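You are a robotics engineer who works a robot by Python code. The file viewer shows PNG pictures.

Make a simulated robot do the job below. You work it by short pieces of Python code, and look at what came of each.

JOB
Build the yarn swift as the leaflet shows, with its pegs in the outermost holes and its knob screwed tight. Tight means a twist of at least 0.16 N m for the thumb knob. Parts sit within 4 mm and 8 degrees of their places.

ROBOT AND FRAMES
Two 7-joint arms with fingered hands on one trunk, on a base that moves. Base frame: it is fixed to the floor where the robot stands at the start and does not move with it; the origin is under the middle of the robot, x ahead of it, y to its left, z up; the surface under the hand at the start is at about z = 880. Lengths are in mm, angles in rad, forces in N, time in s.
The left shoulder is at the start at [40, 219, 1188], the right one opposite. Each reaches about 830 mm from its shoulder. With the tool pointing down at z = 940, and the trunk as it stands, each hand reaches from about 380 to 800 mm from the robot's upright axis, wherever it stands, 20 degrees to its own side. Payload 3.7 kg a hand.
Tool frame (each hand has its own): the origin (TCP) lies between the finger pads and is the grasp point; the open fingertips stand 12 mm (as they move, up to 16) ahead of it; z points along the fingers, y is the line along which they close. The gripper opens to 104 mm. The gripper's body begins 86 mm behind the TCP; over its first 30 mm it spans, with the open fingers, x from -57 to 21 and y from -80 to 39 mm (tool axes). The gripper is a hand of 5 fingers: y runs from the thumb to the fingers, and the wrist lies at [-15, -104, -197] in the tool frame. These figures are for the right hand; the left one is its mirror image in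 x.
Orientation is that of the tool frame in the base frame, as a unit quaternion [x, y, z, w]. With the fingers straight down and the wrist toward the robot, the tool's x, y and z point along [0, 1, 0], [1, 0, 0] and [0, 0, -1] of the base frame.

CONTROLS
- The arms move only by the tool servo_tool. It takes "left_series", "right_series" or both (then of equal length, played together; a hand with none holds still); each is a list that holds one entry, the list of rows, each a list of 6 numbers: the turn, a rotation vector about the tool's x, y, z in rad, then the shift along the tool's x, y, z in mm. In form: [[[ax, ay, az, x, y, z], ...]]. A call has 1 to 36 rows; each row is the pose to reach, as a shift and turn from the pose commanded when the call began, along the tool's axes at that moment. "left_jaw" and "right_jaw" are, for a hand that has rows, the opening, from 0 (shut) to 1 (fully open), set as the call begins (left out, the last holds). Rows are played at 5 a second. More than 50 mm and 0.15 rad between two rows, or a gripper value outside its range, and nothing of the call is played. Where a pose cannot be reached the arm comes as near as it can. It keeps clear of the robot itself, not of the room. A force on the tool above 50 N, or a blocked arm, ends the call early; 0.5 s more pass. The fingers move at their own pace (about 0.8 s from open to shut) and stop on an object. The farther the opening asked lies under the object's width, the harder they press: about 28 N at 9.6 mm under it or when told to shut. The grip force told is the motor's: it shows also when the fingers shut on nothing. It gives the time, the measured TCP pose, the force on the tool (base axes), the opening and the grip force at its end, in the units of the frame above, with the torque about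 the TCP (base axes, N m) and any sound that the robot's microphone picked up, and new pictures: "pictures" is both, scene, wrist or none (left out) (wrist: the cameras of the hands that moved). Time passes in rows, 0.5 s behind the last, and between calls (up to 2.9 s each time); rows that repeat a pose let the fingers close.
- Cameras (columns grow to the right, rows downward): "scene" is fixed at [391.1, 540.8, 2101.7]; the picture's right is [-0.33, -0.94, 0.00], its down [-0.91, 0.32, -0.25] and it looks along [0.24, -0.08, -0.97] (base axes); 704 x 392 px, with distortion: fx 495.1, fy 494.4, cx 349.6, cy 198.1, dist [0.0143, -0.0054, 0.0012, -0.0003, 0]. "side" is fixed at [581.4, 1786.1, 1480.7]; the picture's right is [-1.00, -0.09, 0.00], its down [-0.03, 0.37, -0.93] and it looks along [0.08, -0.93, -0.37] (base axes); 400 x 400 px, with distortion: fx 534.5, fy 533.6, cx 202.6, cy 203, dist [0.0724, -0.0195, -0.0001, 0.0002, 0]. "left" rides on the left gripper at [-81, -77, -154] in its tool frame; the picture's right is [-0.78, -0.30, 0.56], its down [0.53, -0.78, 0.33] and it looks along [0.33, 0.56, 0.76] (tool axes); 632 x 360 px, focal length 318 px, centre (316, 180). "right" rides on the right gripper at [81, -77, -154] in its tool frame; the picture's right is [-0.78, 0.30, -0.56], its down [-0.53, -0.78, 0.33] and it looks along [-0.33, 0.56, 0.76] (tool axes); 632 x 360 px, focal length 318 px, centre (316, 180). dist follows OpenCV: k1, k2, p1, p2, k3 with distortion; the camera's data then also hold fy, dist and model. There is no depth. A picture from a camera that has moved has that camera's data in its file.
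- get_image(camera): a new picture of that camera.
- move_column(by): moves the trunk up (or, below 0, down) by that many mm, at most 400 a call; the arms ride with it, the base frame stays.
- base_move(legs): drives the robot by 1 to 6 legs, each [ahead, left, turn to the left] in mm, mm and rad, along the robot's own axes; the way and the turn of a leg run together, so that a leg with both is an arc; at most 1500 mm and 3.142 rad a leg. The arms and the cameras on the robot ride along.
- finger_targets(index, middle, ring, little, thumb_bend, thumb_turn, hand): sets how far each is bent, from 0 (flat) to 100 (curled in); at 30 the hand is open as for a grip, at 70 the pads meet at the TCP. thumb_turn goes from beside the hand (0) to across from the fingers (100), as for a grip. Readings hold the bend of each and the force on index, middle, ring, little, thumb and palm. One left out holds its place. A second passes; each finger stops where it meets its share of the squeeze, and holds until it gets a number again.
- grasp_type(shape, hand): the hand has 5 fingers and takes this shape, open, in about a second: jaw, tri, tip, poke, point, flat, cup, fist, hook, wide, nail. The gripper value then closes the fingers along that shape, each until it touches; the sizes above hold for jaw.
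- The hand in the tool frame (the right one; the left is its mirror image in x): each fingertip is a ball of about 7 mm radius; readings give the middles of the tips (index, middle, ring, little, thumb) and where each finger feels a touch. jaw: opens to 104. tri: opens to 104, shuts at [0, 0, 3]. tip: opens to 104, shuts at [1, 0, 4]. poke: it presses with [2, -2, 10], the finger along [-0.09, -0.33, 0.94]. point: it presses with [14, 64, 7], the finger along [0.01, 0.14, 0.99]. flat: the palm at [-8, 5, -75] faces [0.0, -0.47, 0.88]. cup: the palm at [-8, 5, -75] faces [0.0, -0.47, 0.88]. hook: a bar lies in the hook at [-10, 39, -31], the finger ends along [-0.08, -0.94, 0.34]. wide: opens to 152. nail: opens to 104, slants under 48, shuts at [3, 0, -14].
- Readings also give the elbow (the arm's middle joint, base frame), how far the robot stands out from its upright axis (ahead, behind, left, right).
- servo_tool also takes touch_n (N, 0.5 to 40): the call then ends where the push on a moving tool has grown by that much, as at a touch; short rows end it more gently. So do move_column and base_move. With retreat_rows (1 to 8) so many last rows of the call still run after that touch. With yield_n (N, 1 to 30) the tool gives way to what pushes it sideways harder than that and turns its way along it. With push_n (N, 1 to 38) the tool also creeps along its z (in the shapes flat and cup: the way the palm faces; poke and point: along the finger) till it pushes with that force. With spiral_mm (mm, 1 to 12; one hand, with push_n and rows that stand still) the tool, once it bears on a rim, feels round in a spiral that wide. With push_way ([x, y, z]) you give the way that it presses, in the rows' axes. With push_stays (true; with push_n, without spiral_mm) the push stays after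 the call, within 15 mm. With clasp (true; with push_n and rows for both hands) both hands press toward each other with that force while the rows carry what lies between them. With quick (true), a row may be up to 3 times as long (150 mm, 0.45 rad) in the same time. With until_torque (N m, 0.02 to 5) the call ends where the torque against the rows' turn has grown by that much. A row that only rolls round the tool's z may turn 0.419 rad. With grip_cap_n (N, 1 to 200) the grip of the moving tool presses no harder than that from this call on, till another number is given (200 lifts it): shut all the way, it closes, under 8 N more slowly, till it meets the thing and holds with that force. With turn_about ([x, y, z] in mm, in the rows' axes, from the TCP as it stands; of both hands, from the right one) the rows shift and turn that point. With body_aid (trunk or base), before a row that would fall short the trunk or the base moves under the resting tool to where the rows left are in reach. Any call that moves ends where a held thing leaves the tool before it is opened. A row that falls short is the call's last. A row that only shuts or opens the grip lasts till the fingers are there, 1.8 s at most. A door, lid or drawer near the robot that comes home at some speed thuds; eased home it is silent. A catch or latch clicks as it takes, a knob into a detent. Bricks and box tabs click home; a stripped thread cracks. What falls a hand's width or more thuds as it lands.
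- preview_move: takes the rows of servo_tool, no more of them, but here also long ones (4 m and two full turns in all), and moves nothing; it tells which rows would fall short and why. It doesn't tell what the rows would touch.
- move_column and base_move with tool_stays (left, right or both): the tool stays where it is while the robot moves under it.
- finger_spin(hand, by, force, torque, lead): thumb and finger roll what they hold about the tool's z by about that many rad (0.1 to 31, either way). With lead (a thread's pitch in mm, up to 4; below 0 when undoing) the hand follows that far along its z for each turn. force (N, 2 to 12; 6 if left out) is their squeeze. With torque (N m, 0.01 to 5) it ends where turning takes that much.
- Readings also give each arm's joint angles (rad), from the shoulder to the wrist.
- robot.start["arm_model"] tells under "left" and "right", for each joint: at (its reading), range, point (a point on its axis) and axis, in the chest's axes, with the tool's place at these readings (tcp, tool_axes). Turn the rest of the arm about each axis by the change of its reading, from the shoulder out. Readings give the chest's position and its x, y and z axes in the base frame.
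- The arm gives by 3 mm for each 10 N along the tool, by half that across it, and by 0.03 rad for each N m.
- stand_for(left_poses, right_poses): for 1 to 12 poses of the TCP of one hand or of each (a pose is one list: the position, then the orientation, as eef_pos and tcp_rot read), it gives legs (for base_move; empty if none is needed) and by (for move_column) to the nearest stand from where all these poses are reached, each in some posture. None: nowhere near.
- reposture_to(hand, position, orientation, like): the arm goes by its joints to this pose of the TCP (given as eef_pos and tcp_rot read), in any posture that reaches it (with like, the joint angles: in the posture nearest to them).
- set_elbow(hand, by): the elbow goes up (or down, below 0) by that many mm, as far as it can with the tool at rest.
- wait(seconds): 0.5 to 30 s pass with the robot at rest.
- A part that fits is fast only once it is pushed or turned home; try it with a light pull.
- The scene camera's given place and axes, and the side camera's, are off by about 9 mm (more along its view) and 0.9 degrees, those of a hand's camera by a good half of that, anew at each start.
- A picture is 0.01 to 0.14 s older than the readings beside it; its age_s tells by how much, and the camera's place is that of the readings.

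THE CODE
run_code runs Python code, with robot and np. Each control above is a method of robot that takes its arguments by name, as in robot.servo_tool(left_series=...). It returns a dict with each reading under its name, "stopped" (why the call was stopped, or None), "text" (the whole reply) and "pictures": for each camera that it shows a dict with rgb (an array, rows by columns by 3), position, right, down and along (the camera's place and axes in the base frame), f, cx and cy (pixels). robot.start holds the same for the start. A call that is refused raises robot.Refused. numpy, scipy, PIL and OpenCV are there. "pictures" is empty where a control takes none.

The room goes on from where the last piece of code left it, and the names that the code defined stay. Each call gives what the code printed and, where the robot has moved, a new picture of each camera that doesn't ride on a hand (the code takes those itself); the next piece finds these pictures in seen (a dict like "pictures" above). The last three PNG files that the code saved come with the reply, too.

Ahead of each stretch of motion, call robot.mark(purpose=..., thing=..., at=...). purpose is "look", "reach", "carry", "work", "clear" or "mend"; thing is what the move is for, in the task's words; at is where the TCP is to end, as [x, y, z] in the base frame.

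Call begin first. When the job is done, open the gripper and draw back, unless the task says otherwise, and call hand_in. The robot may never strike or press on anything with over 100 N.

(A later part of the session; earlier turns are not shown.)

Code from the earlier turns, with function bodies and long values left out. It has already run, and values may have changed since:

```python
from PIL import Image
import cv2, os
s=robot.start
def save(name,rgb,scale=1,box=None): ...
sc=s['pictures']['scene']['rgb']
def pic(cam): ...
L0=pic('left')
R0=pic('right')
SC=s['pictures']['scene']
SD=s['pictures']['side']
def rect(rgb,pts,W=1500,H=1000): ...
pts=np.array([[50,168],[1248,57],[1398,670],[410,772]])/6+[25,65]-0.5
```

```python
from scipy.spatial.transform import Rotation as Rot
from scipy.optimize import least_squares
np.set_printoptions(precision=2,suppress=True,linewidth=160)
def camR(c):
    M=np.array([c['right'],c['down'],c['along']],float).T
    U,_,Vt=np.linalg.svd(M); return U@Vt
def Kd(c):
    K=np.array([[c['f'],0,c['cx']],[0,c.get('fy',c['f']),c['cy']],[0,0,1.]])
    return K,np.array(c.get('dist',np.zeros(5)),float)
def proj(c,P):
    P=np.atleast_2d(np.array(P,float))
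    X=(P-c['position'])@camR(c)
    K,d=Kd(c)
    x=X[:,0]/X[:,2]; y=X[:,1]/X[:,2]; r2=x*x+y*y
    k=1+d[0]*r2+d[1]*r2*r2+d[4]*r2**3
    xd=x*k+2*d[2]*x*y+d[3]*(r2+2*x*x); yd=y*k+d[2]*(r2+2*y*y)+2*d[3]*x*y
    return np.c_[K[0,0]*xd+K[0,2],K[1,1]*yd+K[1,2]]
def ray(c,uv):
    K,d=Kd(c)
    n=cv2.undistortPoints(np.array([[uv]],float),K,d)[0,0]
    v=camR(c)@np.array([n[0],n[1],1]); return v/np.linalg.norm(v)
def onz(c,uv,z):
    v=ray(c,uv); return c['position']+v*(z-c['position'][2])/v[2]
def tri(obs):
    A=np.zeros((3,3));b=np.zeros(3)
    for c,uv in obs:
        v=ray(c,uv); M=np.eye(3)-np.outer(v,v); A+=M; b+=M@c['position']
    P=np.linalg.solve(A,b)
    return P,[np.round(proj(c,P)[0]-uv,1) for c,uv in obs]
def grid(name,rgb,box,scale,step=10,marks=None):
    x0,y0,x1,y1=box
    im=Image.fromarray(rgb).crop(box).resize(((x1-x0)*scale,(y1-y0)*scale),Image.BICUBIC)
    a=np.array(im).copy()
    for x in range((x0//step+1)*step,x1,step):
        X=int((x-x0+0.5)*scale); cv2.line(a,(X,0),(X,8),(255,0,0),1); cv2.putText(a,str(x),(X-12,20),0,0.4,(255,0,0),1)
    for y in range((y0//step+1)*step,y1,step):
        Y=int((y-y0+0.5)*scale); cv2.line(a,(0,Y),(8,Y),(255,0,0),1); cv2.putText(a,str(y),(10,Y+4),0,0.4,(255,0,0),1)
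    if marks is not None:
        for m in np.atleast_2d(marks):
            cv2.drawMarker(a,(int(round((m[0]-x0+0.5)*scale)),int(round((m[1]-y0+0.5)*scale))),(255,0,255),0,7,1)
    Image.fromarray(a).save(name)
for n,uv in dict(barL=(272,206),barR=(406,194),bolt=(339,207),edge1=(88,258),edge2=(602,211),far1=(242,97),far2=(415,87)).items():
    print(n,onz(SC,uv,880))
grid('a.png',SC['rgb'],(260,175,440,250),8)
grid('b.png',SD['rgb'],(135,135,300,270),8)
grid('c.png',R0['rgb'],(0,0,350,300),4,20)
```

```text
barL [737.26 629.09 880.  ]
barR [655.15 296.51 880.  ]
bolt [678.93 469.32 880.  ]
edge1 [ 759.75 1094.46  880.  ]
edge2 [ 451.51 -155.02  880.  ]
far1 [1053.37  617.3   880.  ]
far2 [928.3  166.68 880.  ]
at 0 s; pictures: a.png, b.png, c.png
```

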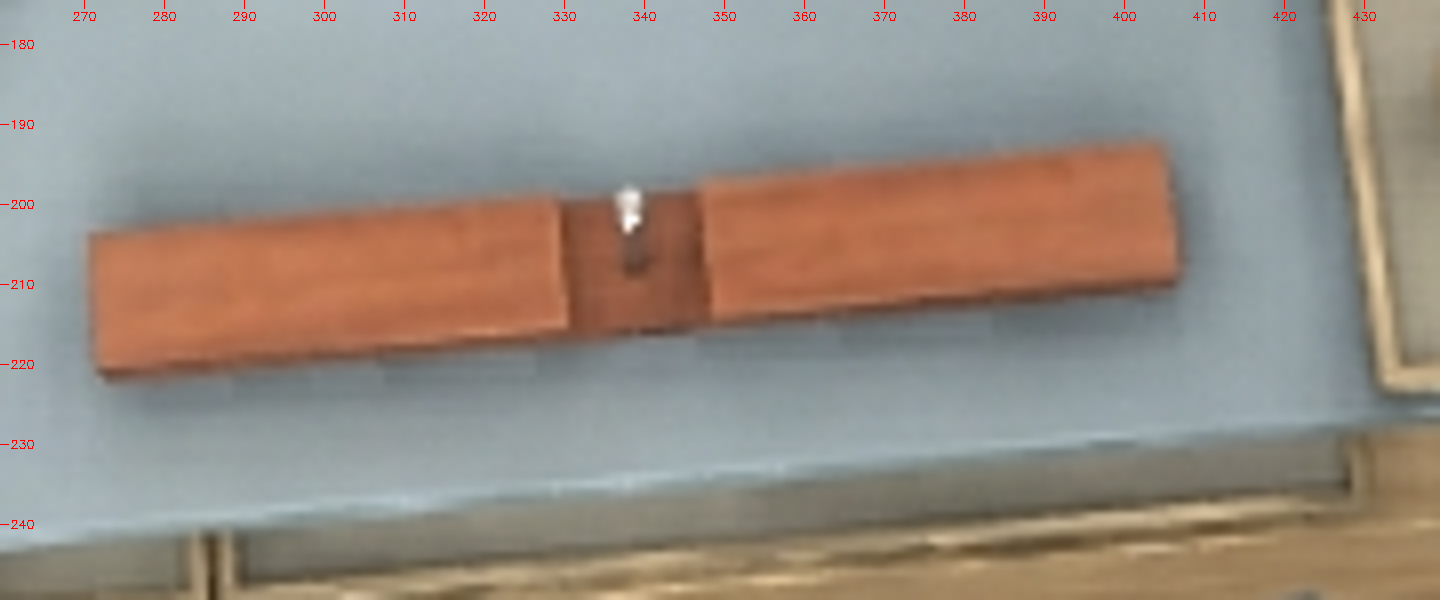

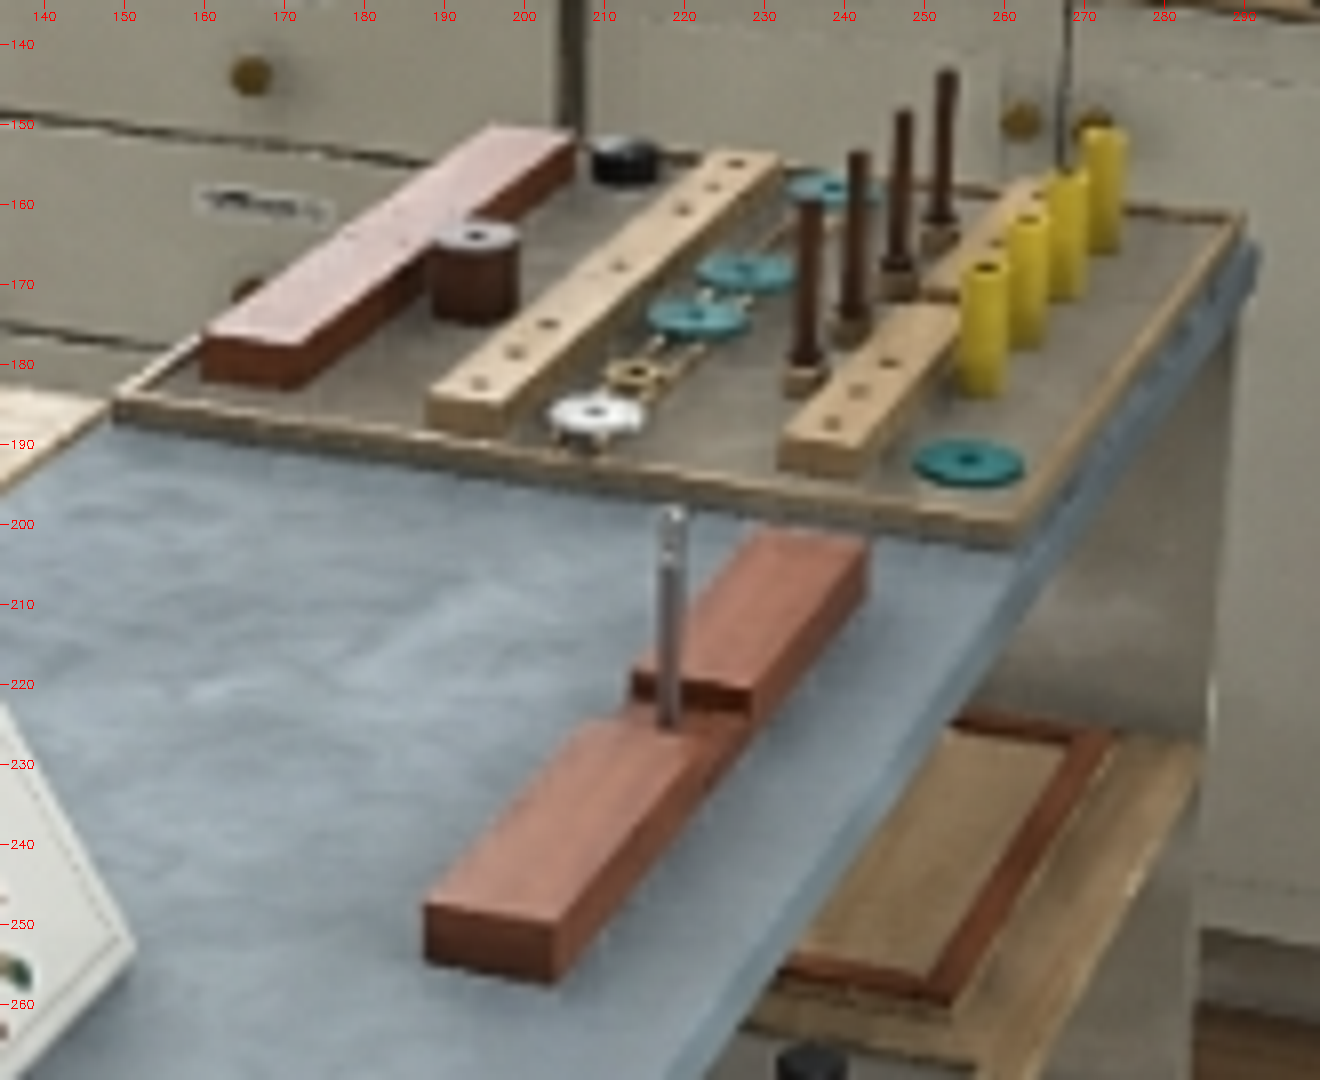

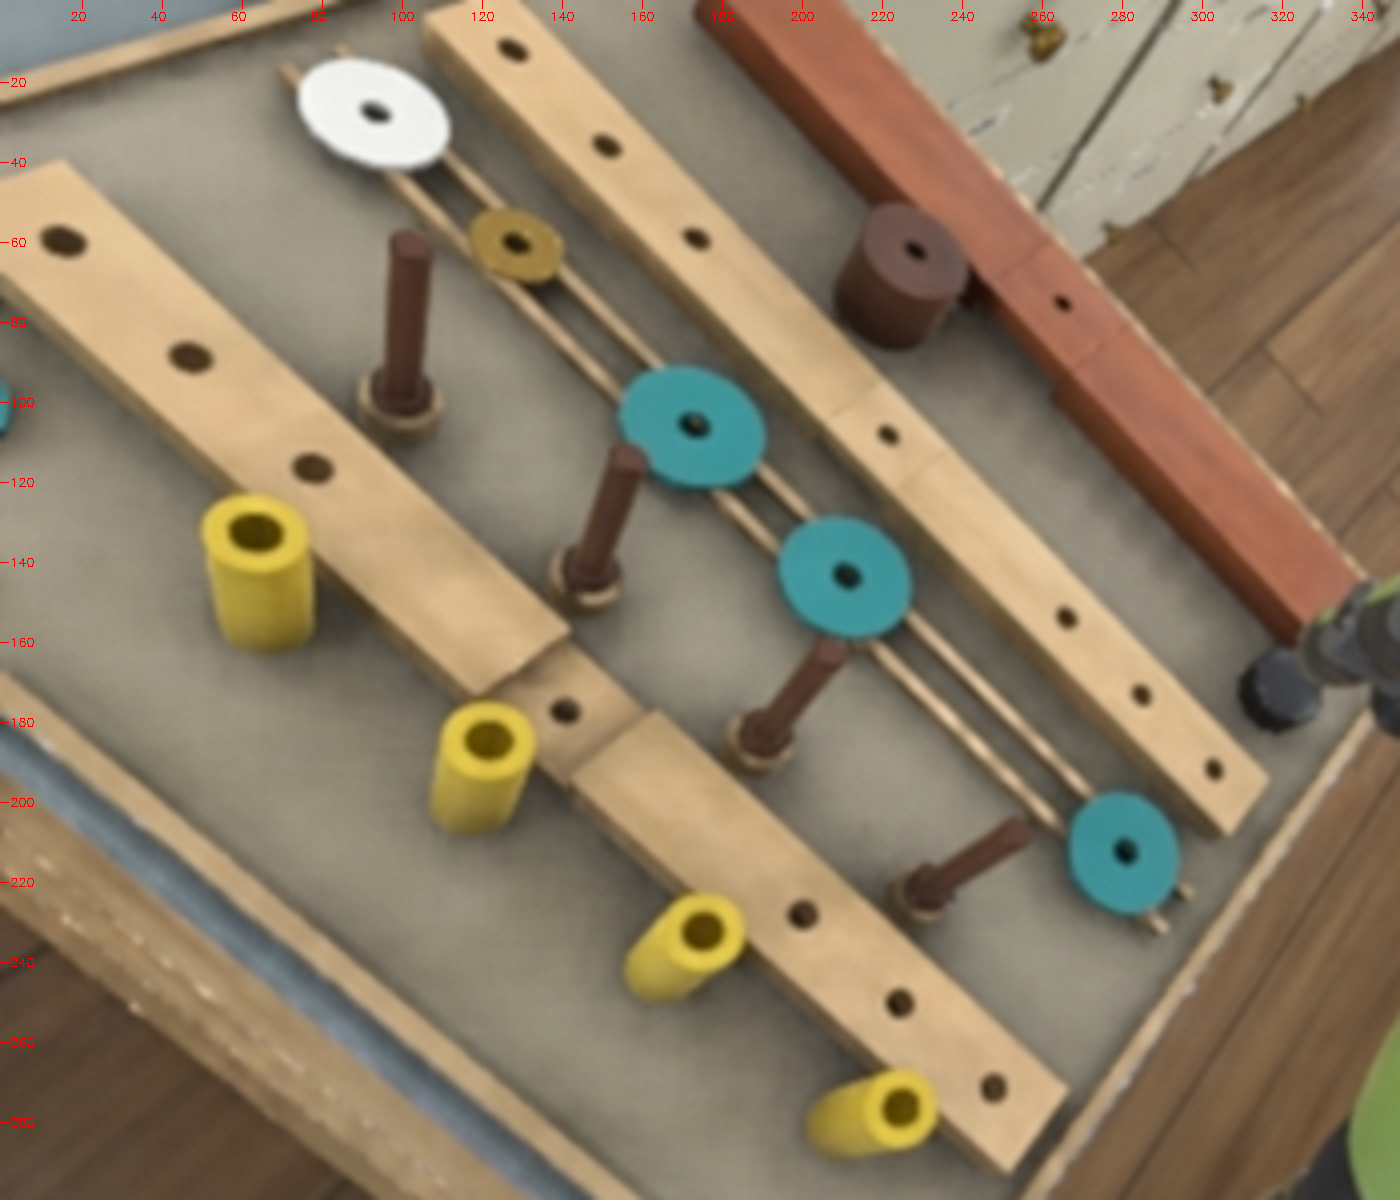

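```python
def darkc(rgb,uv,r=3.0,it=4):
    g=rgb.astype(float).mean(2); u,v=uv
    for _ in range(it):
        R=int(r+3); x0=int(round(u))-R; y0=int(round(v))-R
        if x0<0 or y0<0 or x0+2*R+1>g.shape[1] or y0+2*R+1>g.shape[0]: return np.array(uv,float)
        w=g[y0:y0+2*R+1,x0:x0+2*R+1]; yy,xx=np.mgrid[y0:y0+2*R+1,x0:x0+2*R+1]
        d=np.hypot(xx-u,yy-v); ring=(d>r)&(d<r+1.5); bg=np.median(w[ring]); mn=w[d<=r].min()
        k=np.clip((bg-w)/(bg-mn+1e-6)-0.25,0,0.5)*(d<=r+0.5)
        if k.sum()<=0: break
        u=(k*xx).sum()/k.sum(); v=(k*yy).sum()/k.sum()
    return np.array([u,v])
scn=dict(bar2=(556,184),spacer=(488,286),B0=(202,438),B1=(294,431),B2=(385,423),Bc=(590,406),B3=(795,388),B4=(886,381),B5=(977,374),
 white=(216,552),brass=(337,537),t1=(514,525),t2=(671,513),t3=(982,486),t4=(307,887),
 A0=(266,761),A1=(360,753),A2=(454,744),Ac=(658,732),A3=(876,708),A4=(969,700),A5=(1063,692),
 s1=(547,792),s2=(717,777),s3=(888,762),s4=(1057,748),p1=(468,618),p2=(640,603),p3=(812,589),p4=(984,574),knob=(955,255),
 c2a=(167,172),c2b=(926,110),c2c=(942,196),c2d=(176,262))
scn={k:np.array(v)/6+[405,60]-0.5 for k,v in scn.items()}
scn.update({k:np.array(v)/8+[260,175]-0.5 for k,v in dict(c1a=(90,234),c1b=(1166,140),c1c=(1180,276),c1d=(96,372),bolt=(629,196)).items()})
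rn=dict(B0=(513,50),B1=(607,146),B2=(696,238),Bc=(889,434),B3=(1066,617),B4=(1141,695),B5=(1214,769),bar2=(1063,302),spacer=(915,250),
 white=(376,112),brass=(516,243),t1=(694,424),t2=(847,576),t3=(1125,851),A0=(64,241),A1=(191,357),A2=(313,468),Ac=(565,711),A3=(803,915),A4=(900,1003),A5=(993,1088),
 s1=(256,533),s2=(489,740),s3=(703,931),s4=(901,1108),p1=(410,243),p2=(628,458),p3=(831,653),p4=(1017,830))
rn={k:np.array(v)/4-0.5 for k,v in rn.items()}
sdn=dict(B0=(480,384),B1=(516,352),B2=(548,324),Bc=(619,265),B3=(683,208),B4=(711,187),B5=(736,163),spacer=(476,236),white=(596,412),brass=(636,372),t1=(699,315),t2=(746,268),t3=(831,187),t4=(969,459),
 A0=(833,424),A1=(859,391),A2=(889,362),s1=(988,267),s2=(1029,218),c1a=(424,903),c1d=(556,914),c1b=(757,526),c1c=(869,538),bolt=(673,510),knob=(625,146),p3=(903,111),p4=(947,71),p2=(859,153),c2a=(200,338),c2d=(299,346),c2b=(490,125),c2c=(578,130))
sdn={k:np.array(v)/8+135-0.5 for k,v in sdn.items()}
ln=dict(A0=(1043,160),A1=(1114,126),A2=(1191,89),t4=(1097,229),white=(991,66),brass=(1073,18),B0=(970,11),s1=(1267,55),c1b=(876,249),c1c=(889,290))
ln={k:np.array(v)/2.3-0.5 for k,v in ln.items()}
grid('a.png',L0['rgb'],(280,0,632,200),4,20,marks=np.array(list(ln.values())))
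for k in scn:
    if k[0] in 'AB' or k in('bar2','white','brass','spacer'): scn[k]=darkc(SC['rgb'],scn[k],2.5)
for k in rn:
    if k[0] in 'AB' or k in('bar2','white','brass','spacer'): rn[k]=darkc(R0['rgb'],rn[k],6 if k[0]=='A' else 4.5)
for k in ['A0','A1','A2','white','t4']: ln[k]=darkc(L0['rgb'],ln[k],5)
def adj(c,p):
    c=dict(c); R=camR(c)@Rot.from_rotvec(p[:3]).as_matrix()
    c['position']=c['position']+camR(c)@p[3:6]; c['right'],c['down'],c['along']=R.T; return c
cams=[SC,SD,R0,L0]; obs=[scn,sdn,rn,ln]
names=sorted(k for k in scn if sum(k in o for o in obs)>=2)
P0=np.array([tri([(c,o[k]) for c,o in zip(cams,obs) if k in o])[0] for k in names])
sig=[np.r_[[0.009]*3,5,5,9],np.r_[[0.009]*3,5,5,9],np.r_[[0.005]*3,3,3,5],np.r_[[0.005]*3,3,3,5]]
def res(x):
    cp=x[:24].reshape(4,6); P=x[24:].reshape(-1,3); r=[]
    for c,o,p,sg in zip(cams,obs,cp,sig):
        ca=adj(c,p); idx=[i for i,k in enumerate(names) if k in o]
        r.append(((proj(ca,P[idx])-np.array([o[names[i]] for i in idx]))/0.3).ravel()); r.append(p/sg)
    z=[P[names.index(k),2] for k in ['A0','A1','A2','A3','A4','A5','B0','B1','B2','Bc','B3','B4','B5']]
    r.append((np.array(z)-np.mean(z))/0.2)
    z=[P[names.index(k),2] for k in ['c1a','c1b','c1c','c1d']]
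    r.append((np.array(z)-np.mean(z))/0.2)
    return np.concatenate(r)
sol=least_squares(res,np.r_[np.zeros(24),P0.ravel()],loss='soft_l1',x_scale=np.r_[np.tile([.001]*3+[1]*3,4),np.ones(P0.size)])
cp=sol.x[:24].reshape(4,6); PT=dict(zip(names,sol.x[24:].reshape(-1,3)))
print(np.c_[np.degrees(cp[:,:3]),cp[:,3:]], np.sqrt(np.mean(sol.fun**2)))
d=PT['A0']-PT['A5']; th=np.arctan2(-d[0],d[1]); print(np.degrees(th))
U=np.array([np.cos(th),np.sin(th),0]); V=np.array([-np.sin(th),np.cos(th),0])
for k in names: print(k,PT[k],np.round([PT[k]@U,PT[k]@V],1))
```

```text
[[-0.1   0.14  0.25  2.07  2.74 -3.37]
 [ 0.06 -0.4  -0.76 -0.66  1.43 -0.4 ]
 [-0.31 -0.2  -0.04 -0.83 -2.81  0.85]
 [ 0.03  0.15  0.1   1.29 -0.43 -3.89]] 0.8155061947886261
-14.249397712764985
A0 [625.79 188.48 902.33] [560.1 336.7]
A1 [616.02 149.89 902.33] [560.2 296.9]
A2 [606.08 111.16 902.35] [560.1 256.9]
A3 [561.92 -63.   902.36] [560.1  77.3]
A4 [ 552.03 -101.64  902.36] [560.1  37.4]
A5 [ 542.3  -140.28  902.36] [560.1  -2.5]
Ac [584.16  24.18 893.51] [560.2 167.2]
B0 [769.83 159.52 902.39] [706.9 344.1]
B1 [759.64 120.65 902.4 ] [706.6 303.9]
B2 [749.94  81.98 902.38] [706.7 264.1]
B3 [705.49 -92.12 902.37] [706.5  84.4]
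B4 [ 695.6  -130.62  902.34] [706.3  44.6]
B5 [ 685.62 -169.27  902.36] [706.2   4.7]
Bc [727.69  -4.96 902.37] [706.5 174.3]
bar2 [826.88 -30.19 908.94] [808.9 174.3]
bolt [670.33 467.16 970.08] [534.7 617.8]
brass [710.05 119.73 896.53] [658.7 290.8]
c1a [732.59 625.93 900.09] [556. 787.]
c1b [648.62 297.66 900.07] [555.4 448.2]
c1c [608.62 307.02 900.17] [514.3 447.4]
c1d [690.61 636.57 900.17] [512.7 787. ]
c2a [890.85 127.74 905.87] [832.  343.1]
c2b [ 806.62 -200.01  907.59] [831.    4.7]
c2c [ 764.43 -186.3   911.15] [786.8   7.6]
c2d [847.74 141.23 909.05] [786.9 345.5]
knob [ 739.7  -183.58  904.46] [762.1   4.1]
p1 [640.33 110.07 972.58] [593.5 264.3]
p2 [623.07  42.25 971.24] [593.5 194.3]
p3 [606.16 -25.84 970.95] [593.9 124.2]
p4 [589.01 -92.87 972.19] [593.7  55. ]
s1 [568.07  97.19 941.76] [526.7 234. ]
s2 [550.97  29.69 941.51] [526.7 164.4]
s3 [533.75 -37.99 941.3 ] [526.7  94.6]
s4 [ 516.79 -106.41  939.15] [527.1  24.1]
spacer [787.99  23.25 922.73] [758.  216.5]
t1 [689.21  46.37 898.03] [656.6 214.6]
t2 [672.07 -19.74 898.2 ] [656.3 146.3]
t3 [ 638.96 -150.94  897.68] [656.5  11. ]
t4 [571.66 189.63 890.32] [507.4 324.5]
white [721.   171.64 896.62] [656.6 343.8]
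at 0 s; pictures: a.png
```

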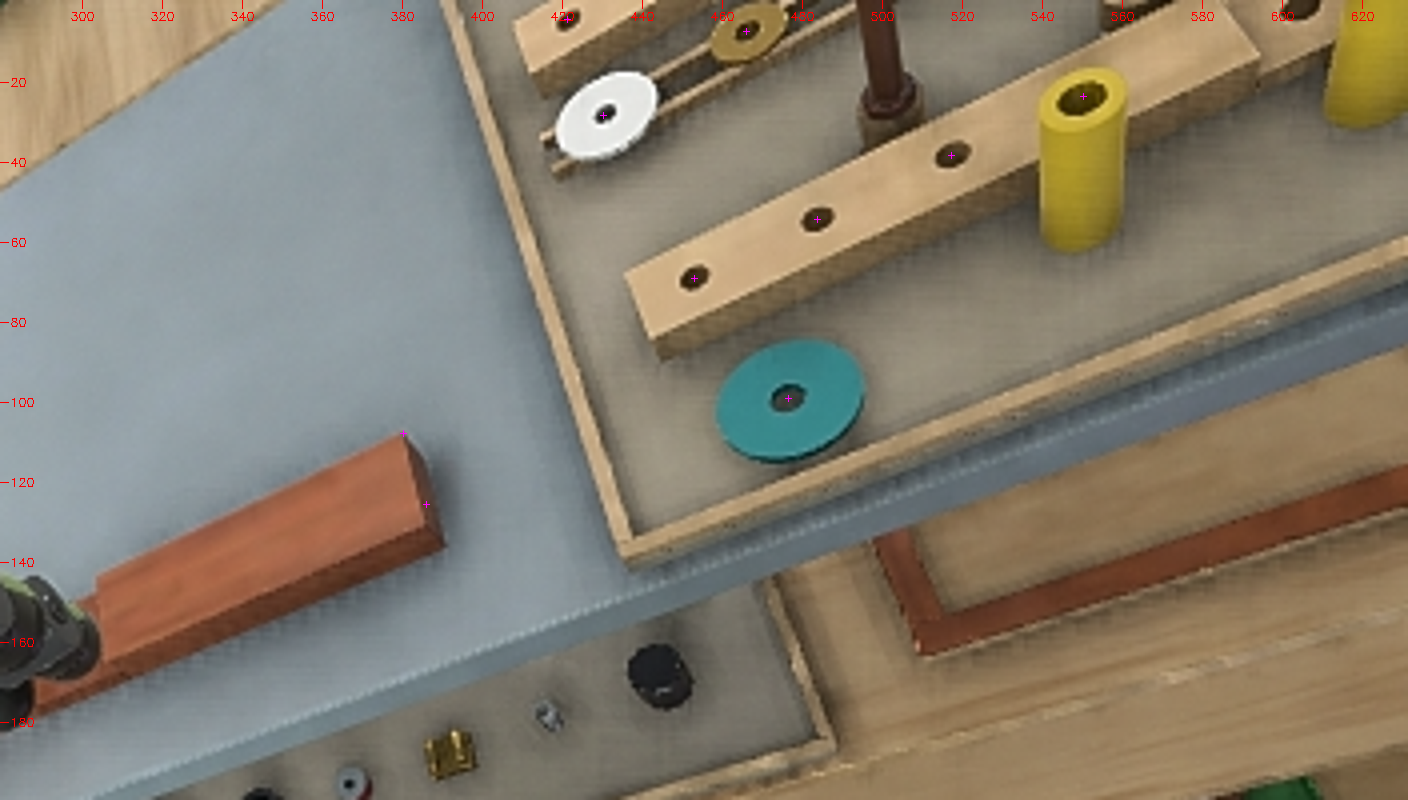

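```python
SCa,SDa,R0a,L0a=[adj(c,p) for c,p in zip(cams,cp)]
def W(u,v,z): return U*u+V*v+np.array([0,0,z])
def T(P): P=np.array(P,float); return np.array([P@U,P@V,P[2]])
def ortho(c,u0,v0,z,half=40,s=5,tick=10):
    hu,hv=(half,half) if np.isscalar(half) else half
    nu,nv=int(2*hu*s),int(2*hv*s)
    uu=u0+hu-(np.arange(nu)+.5)/s; vv=v0+hv-(np.arange(nv)+.5)/s
    UU,VV=np.meshgrid(uu,vv,indexing='ij')
    P=UU[...,None]*U+VV[...,None]*V+np.array([0,0,z])
    q=proj(c,P.reshape(-1,3)).reshape(nu,nv,2).astype(np.float32)
    a=cv2.remap(c['rgb'],q[...,0],q[...,1],cv2.INTER_CUBIC)
    if tick:
        for i in range(-int(hu//tick),int(hu//tick)+1):
            cv2.circle(a,(int(nv/2),int(nu/2+i*tick*s)),1,(255,0,255),-1)
        for i in range(-int(hv//tick),int(hv//tick)+1):
            cv2.circle(a,(int(nv/2+i*tick*s),int(nu/2)),1,(255,0,255),-1)
    return a
rows=[]
for grp in (['white','brass','t1','spacer','s1'],['p1','knob','A1','Ac','bar2']):
    rows.append(np.hstack([ortho(R0a,*T(PT[k]),half=30,tick=5) for k in grp]))
rows.append(np.hstack([ortho(L0a,*T(PT[k]),half=30,tick=5) for k in ['white','t4','s1','A0','A2']]))
Image.fromarray(np.vstack(rows)).save('a.png')
Image.fromarray(ortho(SCa,600,520,880,half=(420,650),s=1.15,tick=100)).save('b.png')
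for n,o in dict(shelf1=[(SDa,(np.array([1196,745])/8+135-.5)),(L0a,np.array([1400,240])/4+[280,0])]).items(): pass
print('edge',T(onz(SCa,(88,258),880)),T(onz(SCa,(602,211),880)),T(onz(SCa,(340,233.5),880)))
save('c.png',SD['rgb'],3)
```

```text
edge [ 464.43 1244.24  880.  ] [467.18 -45.02 880.  ] [468.74 620.65 880.  ]
at 0 s; pictures: a.png, b.png, c.png
```

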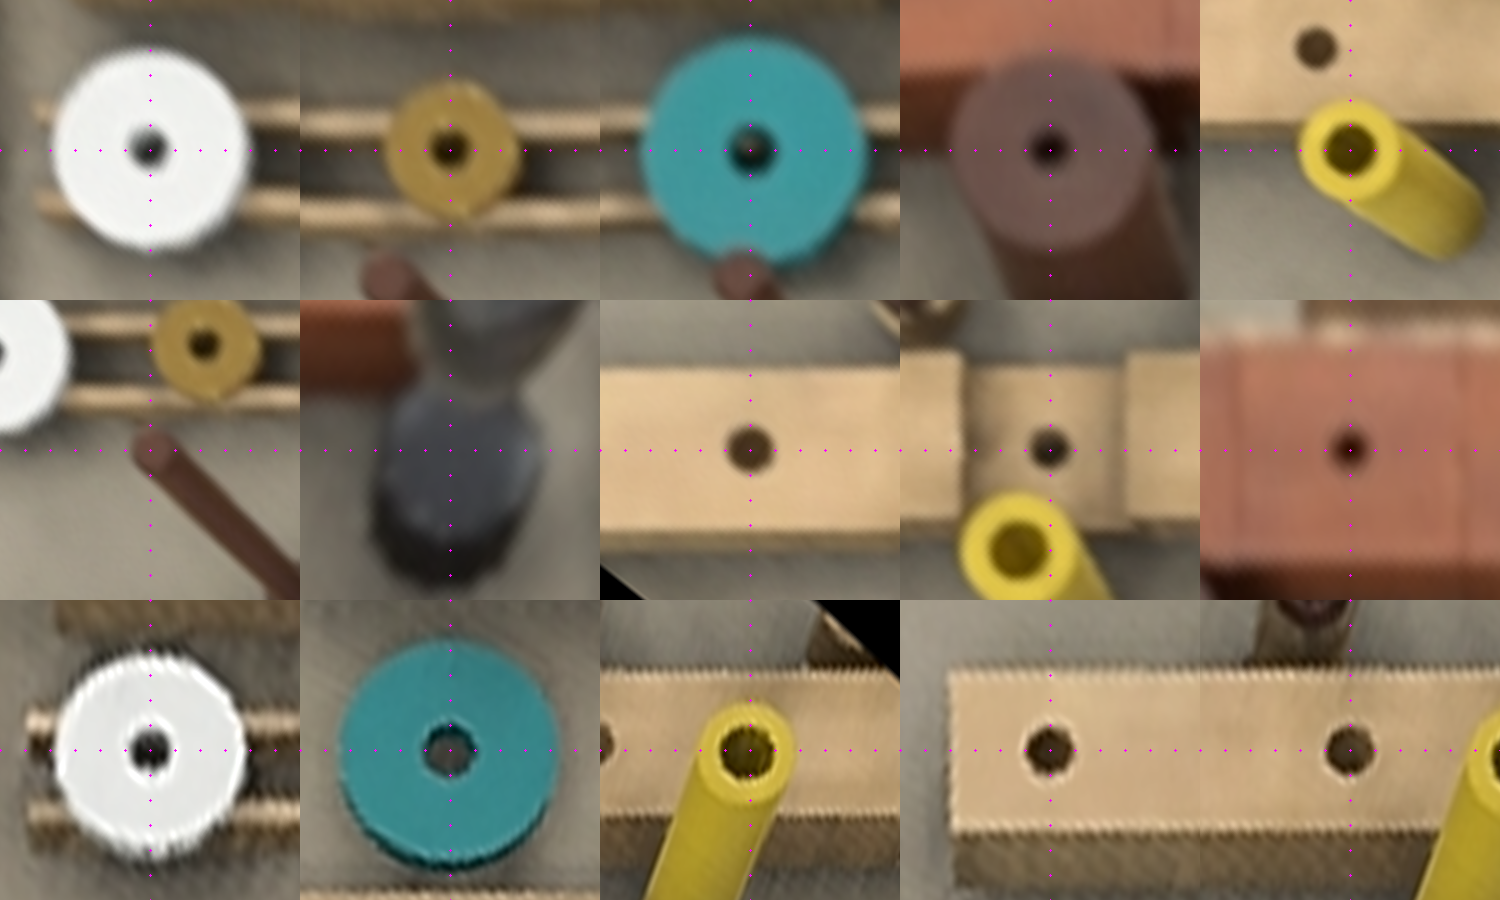

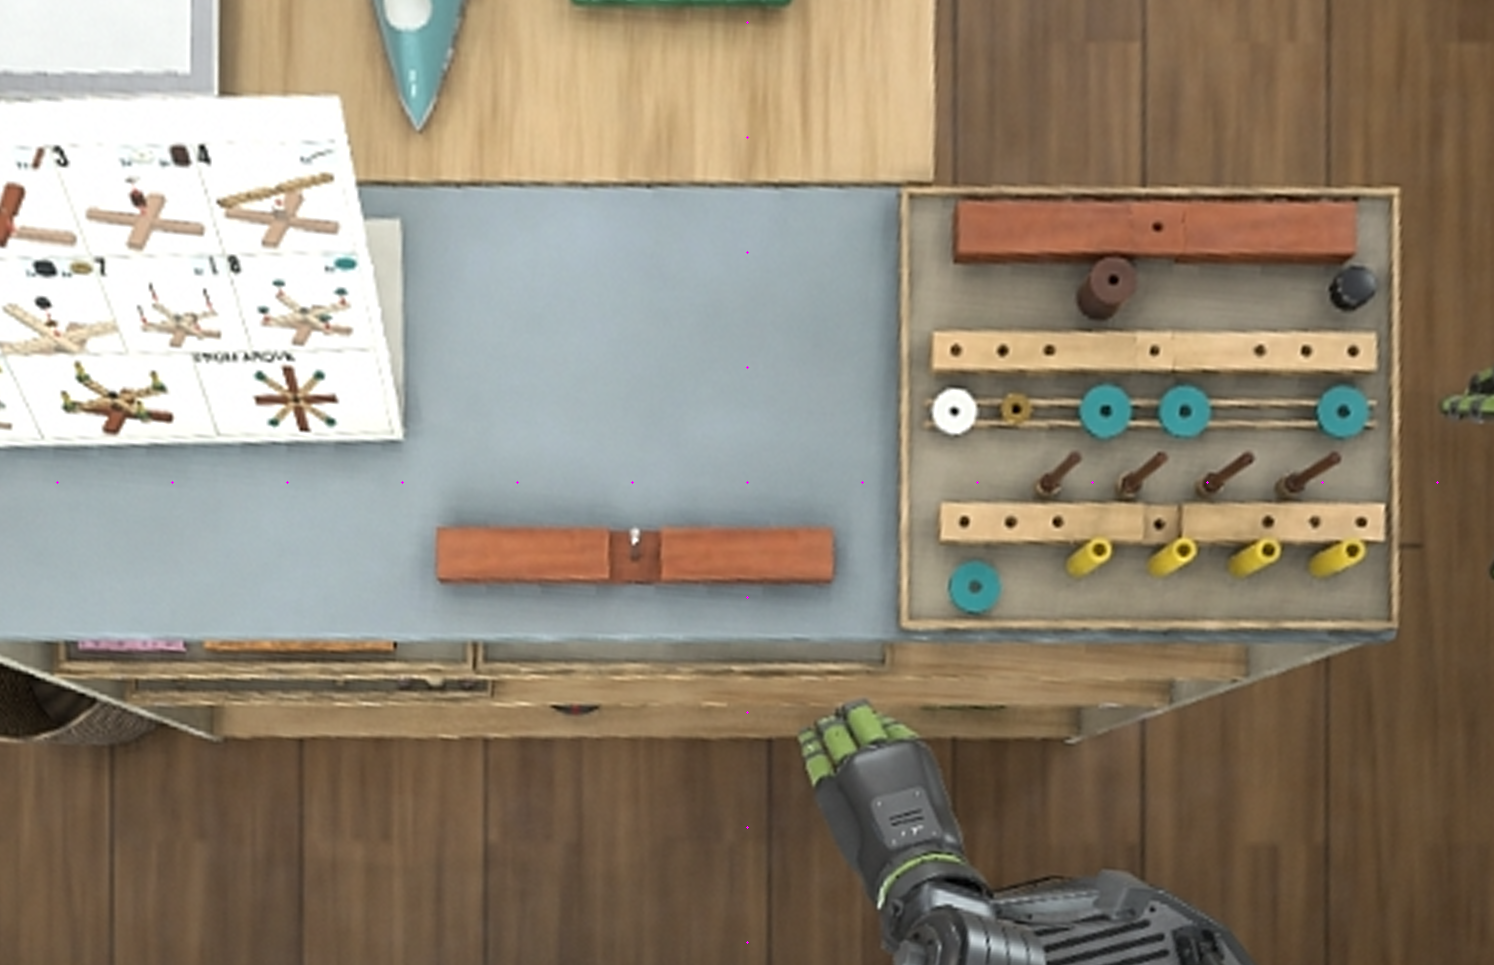

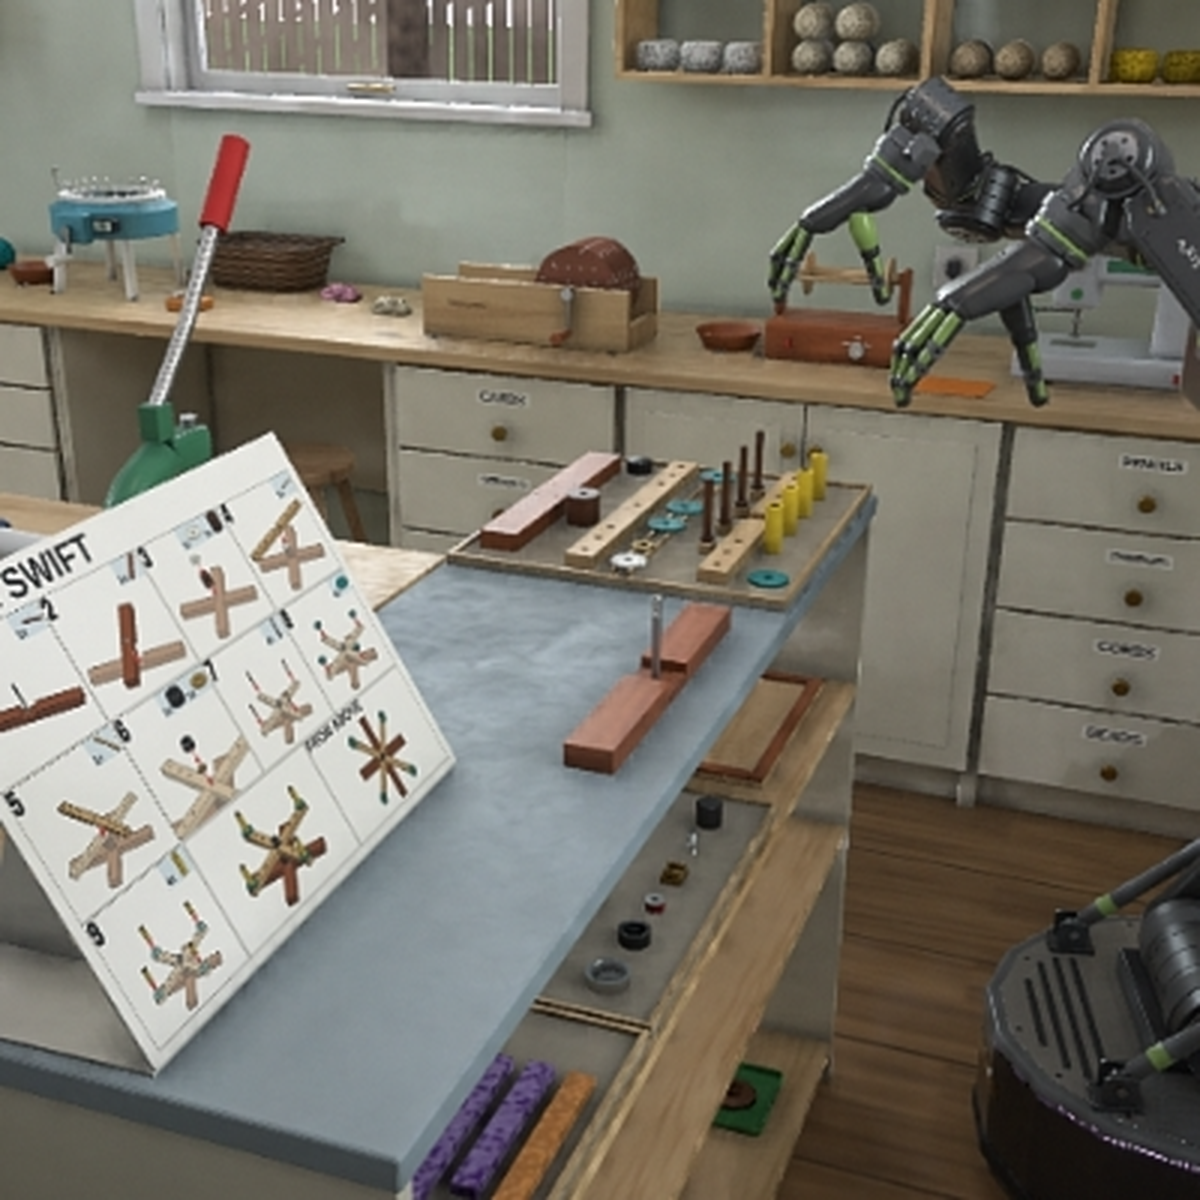

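```python
AM=s['arm_model']
def fk(hand,q):
    m=AM[hand]; R=np.eye(3); t=np.zeros(3); pts=[];axs=[]
    for i in range(7):
        a=np.array(m['axis'][i]); a=a/np.linalg.norm(a); p=np.array(m['point'][i])
        pts.append(R@p+t); axs.append(R@a)
        Ri=Rot.from_rotvec(a*(q[i]-m['at'][i])).as_matrix()
        t=t+R@(p-Ri@p); R=R@Ri
    return R@np.array(m['tcp'])+t, R@np.array(m['tool_axes']).T, np.array(pts), np.array(axs)
def ik(hand,p,Rt,q0):
    m=AM[hand]; lo,hi=np.array(m['range']).T; lo=lo+0.05; hi=hi-0.05; q=np.clip(q0,lo,hi)
    for it in range(80):
        P,R,pts,axs=fk(hand,q)
        e=np.r_[(p-P)/300,Rot.from_matrix(Rt@R.T).as_rotvec()]
        if np.linalg.norm(e)<1e-3: break
        J=np.vstack([np.cross(axs,P-pts).T/300,axs.T])
        e=e*min(1,0.3/np.linalg.norm(e))
        dq=J.T@np.linalg.solve(J@J.T+1e-3*np.eye(6),e)
        bl=((q<=lo)&(dq<0))|((q>=hi)&(dq>0))
        if bl.any():
            J[:,bl]=0; dq=J.T@np.linalg.solve(J@J.T+1e-3*np.eye(6),e)
        q=np.clip(q+dq,lo,hi)
    P,R,pts,_=fk(hand,q)
    return q,np.linalg.norm(p-P),np.linalg.norm(Rot.from_matrix(Rt@R.T).as_rotvec()),pts
def Rz(a): return Rot.from_rotvec([0,0,a]).as_matrix()
RD=np.array([[0,1,0],[1,0,0],[0,0,-1.]]).T
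targets=dict(bar2=(809,174,905,0),bar2up=(809,174,1010,0),bolt90=(535,618,990,90),bolt90lo=(535,618,910,90),spacer=(758,216,915,0),knob=(762,4,900,0),knobup=(762,4,1000,0),
 s4=(527,24,930,0),t4=(507,324,892,0),bolt0=(535,618,980,20),bolt45=(535,618,980,45),boltm45=(535,618,980,-45),
 FL=(655,738,1060,30),FLlo=(655,738,945,30),NL=(415,738,1060,45),NLlo=(415,738,945,45),NR=(415,498,1060,30),NRlo=(415,498,945,30),FR=(655,498,1060,20))
for (ru,rv,hd,cz) in [(90,450,0,1188),(90,500,0,1188),(90,500,0,1230),(90,470,10,1188),(90,540,0,1188)]:
    print('stand',ru,rv,hd,cz); out=[]
    for k,(u,v,z,y) in targets.items():
        Rb=Rz(np.radians(hd)); p=Rb.T@(np.array([u-ru,v-rv,z-cz])); Rt=Rb.T@Rz(np.radians(y))@RD
        q,e,ea,pts=ik('right',p,Rt,np.array(AM['right']['at']))
        out.append(f"{k}:{e:.0f}/{ea:.2f}(el {q[3]:.2f} w {q[5]:.2f} j2 {q[1]:.2f})")
    print('  '.join(out))
```

```text
stand 90 450 0 1188
bar2:0/0.00(el 0.69 w -0.91 j2 0.44)  bar2up:0/0.00(el 0.76 w -1.11 j2 0.46)  bolt90:0/0.00(el 1.31 w -1.18 j2 0.00)  bolt90lo:0/0.00(el 1.27 w -1.04 j2 0.01)  spacer:0/0.00(el 1.16 w -1.04 j2 0.59)  knob:0/0.00(el 0.68 w -0.87 j2 0.72)  knobup:0/0.00(el 0.75 w -1.08 j2 0.76)  s4:0/0.00(el 1.96 w -0.81 j2 1.56)  t4:0/0.00(el 2.24 w -1.52 j2 0.78)  bolt0:0/0.00(el 1.56 w -1.50 j2 -0.09)  bolt45:0/0.00(el 1.57 w -1.26 j2 0.01)  boltm45:90/0.31(el 0.97 w -1.96 j2 -0.35)  FL:167/0.46(el 0.55 w -0.90 j2 -0.35)  FLlo:175/0.39(el 0.74 w -1.41 j2 -0.35)  NL:12/0.04(el 1.46 w -1.09 j2 -0.35)  NLlo:17/0.04(el 1.48 w -1.41 j2 -0.35)  NR:0/0.00(el 2.26 w -1.74 j2 0.24)  NRlo:0/0.00(el 2.28 w -1.62 j2 0.29)  FR:0/0.00(el 1.41 w -1.41 j2 0.18)
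stand 90 500 0 1188
bar2:0/0.00(el 0.59 w -0.88 j2 0.47)  bar2up:0/0.00(el 0.67 w -1.08 j2 0.50)  bolt90:0/0.00(el 1.45 w -1.20 j2 0.15)  bolt90lo:0/0.00(el 1.42 w -1.06 j2 0.16)  spacer:0/0.00(el 1.13 w -1.00 j2 0.67)  knob:0/0.00(el 0.21 w -0.88 j2 0.59)  knobup:0/0.00(el 0.44 w -1.06 j2 0.69)  s4:0/0.00(el 1.83 w -0.74 j2 1.60)  t4:0/0.00(el 2.27 w -1.41 j2 0.95)  bolt0:0/0.00(el 1.73 w -1.52 j2 0.07)  bolt45:0/0.00(el 1.72 w -1.28 j2 0.17)  boltm45:0/0.00(el 1.27 w -1.94 j2 -0.29)  FL:33/0.08(el 0.69 w -1.01 j2 -0.35)  FLlo:33/0.07(el 0.70 w -0.92 j2 -0.35)  NL:0/0.00(el 1.66 w -1.50 j2 -0.25)  NLlo:0/0.00(el 1.67 w -1.37 j2 -0.23)  NR:0/0.00(el 2.38 w -1.73 j2 0.42)  NRlo:0/0.00(el 2.40 w -1.59 j2 0.48)  FR:0/0.00(el 1.52 w -1.41 j2 0.32)
stand 90 500 0 1230
bar2:0/0.00(el 0.46 w -0.79 j2 0.41)  bar2up:0/0.00(el 0.67 w -1.01 j2 0.50)  bolt90:0/0.00(el 1.44 w -1.13 j2 0.16)  bolt90lo:0/0.00(el 1.37 w -0.98 j2 0.16)  spacer:0/0.00(el 1.07 w -0.91 j2 0.64)  knob:56/0.13(el 0.08 w -0.81 j2 0.47)  knobup:0/0.00(el 0.42 w -0.98 j2 0.68)  s4:0/0.00(el 1.79 w -0.63 j2 1.56)  t4:0/0.00(el 2.21 w -1.33 j2 0.94)  bolt0:0/0.00(el 1.71 w -1.47 j2 0.08)  bolt45:0/0.00(el 1.71 w -1.21 j2 0.17)  boltm45:0/0.00(el 1.25 w -1.93 j2 -0.29)  FL:27/0.06(el 0.72 w -0.98 j2 -0.35)  FLlo:49/0.10(el 0.66 w -0.87 j2 -0.35)  NL:0/0.00(el 1.68 w -1.46 j2 -0.24)  NLlo:0/0.00(el 1.64 w -1.31 j2 -0.22)  NR:0/0.00(el 2.41 w -1.68 j2 0.44)  NRlo:0/0.00(el 2.36 w -1.52 j2 0.49)  FR:0/0.00(el 1.54 w -1.35 j2 0.34)
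stand 90 470 10 1188
bar2:0/0.00(el 1.00 w -0.93 j2 0.81)  bar2up:0/0.00(el 1.05 w -1.15 j2 0.83)  bolt90:0/0.00(el 1.57 w -1.18 j2 0.30)  bolt90lo:0/0.00(el 1.53 w -1.03 j2 0.31)  spacer:0/0.00(el 1.37 w -1.04 j2 0.92)  knob:0/0.00(el 0.88 w -0.83 j2 1.07)  knobup:0/0.00(el 0.94 w -1.07 j2 1.10)  s4:0/0.00(el 2.00 w -0.60 j2 1.88)  t4:0/0.00(el 2.39 w -1.49 j2 1.07)  bolt0:0/0.00(el 1.78 w -1.60 j2 0.17)  bolt45:0/0.00(el 1.80 w -1.34 j2 0.28)  boltm45:0/0.00(el 1.30 w -1.95 j2 -0.18)  FL:0/0.00(el 0.73 w -1.25 j2 -0.28)  FLlo:0/0.00(el 0.76 w -1.10 j2 -0.26)  NL:0/0.00(el 1.66 w -1.56 j2 -0.18)  NLlo:0/0.00(el 1.67 w -1.43 j2 -0.15)  NR:0/0.00(el 2.43 w -1.83 j2 0.45)  NRlo:0/0.00(el 2.45 w -1.70 j2 0.51)  FR:0/0.00(el 1.65 w -1.49 j2 0.48)
stand 90 540 0 1188
bar2:0/0.00(el 0.43 w -0.86 j2 0.46)  bar2up:0/0.00(el 0.54 w -1.06 j2 0.51)  bolt90:0/0.00(el 1.55 w -1.22 j2 0.27)  bolt90lo:0/0.00(el 1.51 w -1.08 j2 0.28)  spacer:0/0.00(el 1.08 w -0.97 j2 0.71)  knob:127/0.31(el 0.08 w -0.92 j2 0.45)  knobup:35/0.09(el 0.08 w -1.05 j2 0.55)  s4:0/0.00(el 1.70 w -0.71 j2 1.61)  t4:0/0.00(el 2.28 w -1.30 j2 1.09)  bolt0:0/0.00(el 1.84 w -1.53 j2 0.19)  bolt45:0/0.00(el 1.82 w -1.28 j2 0.29)  boltm45:0/0.00(el 1.44 w -1.93 j2 -0.16)  FL:0/0.00(el 0.85 w -1.25 j2 -0.28)  FLlo:0/0.00(el 0.88 w -1.09 j2 -0.26)  NL:0/0.00(el 1.81 w -1.53 j2 -0.14)  NLlo:0/0.00(el 1.83 w -1.40 j2 -0.10)  NR:0/0.00(el 2.46 w -1.69 j2 0.57)  NRlo:3/0.01(el 2.46 w -1.54 j2 0.63)  FR:0/0.00(el 1.58 w -1.40 j2 0.43)
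at 0 s; pictures: none, as the robot has not moved
```

```python
grid('a.png',SC['rgb'],(380,230,704,392),4,20)
grid('b.png',SD['rgb'],(260,250,400,400),7,10)
for z in (0,150,250,300):
    print(z,[onz(SDa,uv,z)[:2] for uv in [(327,345),(337,316),(350,311),(331,355),(345,372),(380,385)]])
print('cabinet foot',T(onz(SDa,(276,360),0)),T(onz(SCa,(197,283),0)),T(onz(SCa,(497,257),0)))
print('leaflet',[T(tri([(SCa,a),(SDa,b)])[0]) for a,b in [((232.5,74),(90.7,143.8)),((257.5,176.3),(151.3,253))]])
for (ru,rv,hd,cz) in [(70,480,14,1188),(50,480,14,1188),(70,490,20,1188)]:
    print('stand',ru,rv,hd,cz); out=[]
    for k,(u,v,z,y) in targets.items():
        Rb=Rz(np.radians(hd)); p=Rb.T@(np.array([u-ru,v-rv,z-cz])); Rt=Rb.T@Rz(np.radians(y))@RD
        q,e,ea,pts=ik('right',p,Rt,np.array(AM['right']['at']))
        out.append(f"{k}:{e:.0f}/{ea:.2f}(el {q[3]:.2f} w {q[5]:.2f} j2 {q[1]:.2f})")
    print('  '.join(out))
```

```text
0 [array([ 218.07, -276.33]), array([ 142.85, -517.18]), array([  72.97, -570.49]), array([ 209.01, -206.55]), array([ 165.02, -100.44]), array([ 37.23, -38.61])]
150 [array([254.97, -67.13]), array([ 187.37, -283.57]), array([ 124.58, -331.48]), array([246.82,  -4.43]), array([207.29,  90.92]), array([ 92.46, 146.48])]
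250 [array([279.56,  72.33]), array([ 217.05, -127.83]), array([ 158.98, -172.13]), array([272.03, 130.32]), array([235.48, 218.5 ]), array([129.28, 269.88])]
300 [array([291.86, 142.06]), array([231.89, -49.96]), array([176.18, -92.46]), array([284.64, 197.69]), array([249.57, 282.28]), array([147.69, 331.57])]
cabinet foot [469.36 -27.46   0.  ] [ 476.17 1237.03    0.  ] [470.52 -34.61   0.  ]
leaflet [array([ 786.46,  819.64, 1143.51]), array([637.03, 819.51, 884.21])]
stand 70 480 14 1188
bar2:0/0.00(el 0.93 w -0.90 j2 0.87)  bar2up:0/0.00(el 0.98 w -1.13 j2 0.89)  bolt90:0/0.00(el 1.59 w -1.19 j2 0.41)  bolt90lo:0/0.00(el 1.55 w -1.03 j2 0.42)  spacer:0/0.00(el 1.33 w -1.00 j2 1.00)  knob:0/0.00(el 0.76 w -0.82 j2 1.10)  knobup:0/0.00(el 0.83 w -1.06 j2 1.14)  s4:0/0.00(el 1.94 w -0.55 j2 1.94)  t4:0/0.00(el 2.38 w -1.42 j2 1.20)  bolt0:0/0.00(el 1.82 w -1.59 j2 0.29)  bolt45:0/0.00(el 1.83 w -1.33 j2 0.40)  boltm45:0/0.00(el 1.36 w -1.95 j2 -0.06)  FL:0/0.00(el 0.81 w -1.27 j2 -0.15)  FLlo:0/0.00(el 0.83 w -1.11 j2 -0.13)  NL:0/0.00(el 1.72 w -1.57 j2 -0.06)  NLlo:0/0.00(el 1.73 w -1.44 j2 -0.03)  NR:0/0.00(el 2.46 w -1.81 j2 0.59)  NRlo:3/0.01(el 2.46 w -1.66 j2 0.64)  FR:0/0.00(el 1.65 w -1.48 j2 0.59)
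stand 50 480 14 1188
bar2:0/0.00(el 0.75 w -0.89 j2 0.78)  bar2up:0/0.00(el 0.81 w -1.11 j2 0.81)  bolt90:0/0.00(el 1.50 w -1.19 j2 0.39)  bolt90lo:0/0.00(el 1.46 w -1.04 j2 0.40)  spacer:0/0.00(el 1.21 w -0.99 j2 0.94)  knob:0/0.00(el 0.54 w -0.85 j2 0.98)  knobup:0/0.00(el 0.65 w -1.07 j2 1.03)  s4:0/0.00(el 1.88 w -0.59 j2 1.88)  t4:0/0.00(el 2.31 w -1.39 j2 1.18)  bolt0:0/0.00(el 1.76 w -1.55 j2 0.29)  bolt45:0/0.00(el 1.76 w -1.30 j2 0.39)  boltm45:0/0.00(el 1.29 w -1.95 j2 -0.06)  FL:0/0.00(el 0.65 w -1.22 j2 -0.20)  FLlo:0/0.00(el 0.67 w -1.05 j2 -0.18)  NL:0/0.00(el 1.67 w -1.54 j2 -0.04)  NLlo:0/0.00(el 1.69 w -1.40 j2 -0.01)  NR:0/0.00(el 2.41 w -1.77 j2 0.62)  NRlo:0/0.00(el 2.42 w -1.61 j2 0.68)  FR:0/0.00(el 1.56 w -1.44 j2 0.56)
stand 70 490 20 1188
bar2:0/0.00(el 1.05 w -0.88 j2 1.08)  bar2up:0/0.00(el 1.10 w -1.13 j2 1.10)  bolt90:0/0.00(el 1.72 w -1.18 j2 0.59)  bolt90lo:0/0.00(el 1.69 w -1.01 j2 0.60)  spacer:0/0.00(el 1.42 w -0.96 j2 1.20)  knob:0/0.00(el 0.83 w -0.76 j2 1.29)  knobup:0/0.00(el 0.90 w -1.03 j2 1.33)  s4:0/0.00(el 1.93 w -0.45 j2 2.10)  t4:0/0.00(el 2.46 w -1.35 j2 1.40)  bolt0:0/0.00(el 1.94 w -1.64 j2 0.45)  bolt45:0/0.00(el 1.95 w -1.36 j2 0.56)  boltm45:0/0.00(el 1.52 w -1.95 j2 0.10)  FL:0/0.00(el 1.05 w -1.35 j2 0.07)  FLlo:0/0.00(el 1.07 w -1.18 j2 0.09)  NL:0/0.00(el 1.84 w -1.63 j2 0.07)  NLlo:0/0.00(el 1.85 w -1.50 j2 0.10)  NR:17/0.04(el 2.46 w -1.85 j2 0.69)  NRlo:24/0.05(el 2.46 w -1.67 j2 0.75)  FR:0/0.00(el 1.78 w -1.50 j2 0.77)
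at 0 s; pictures: a.png, b.png
```

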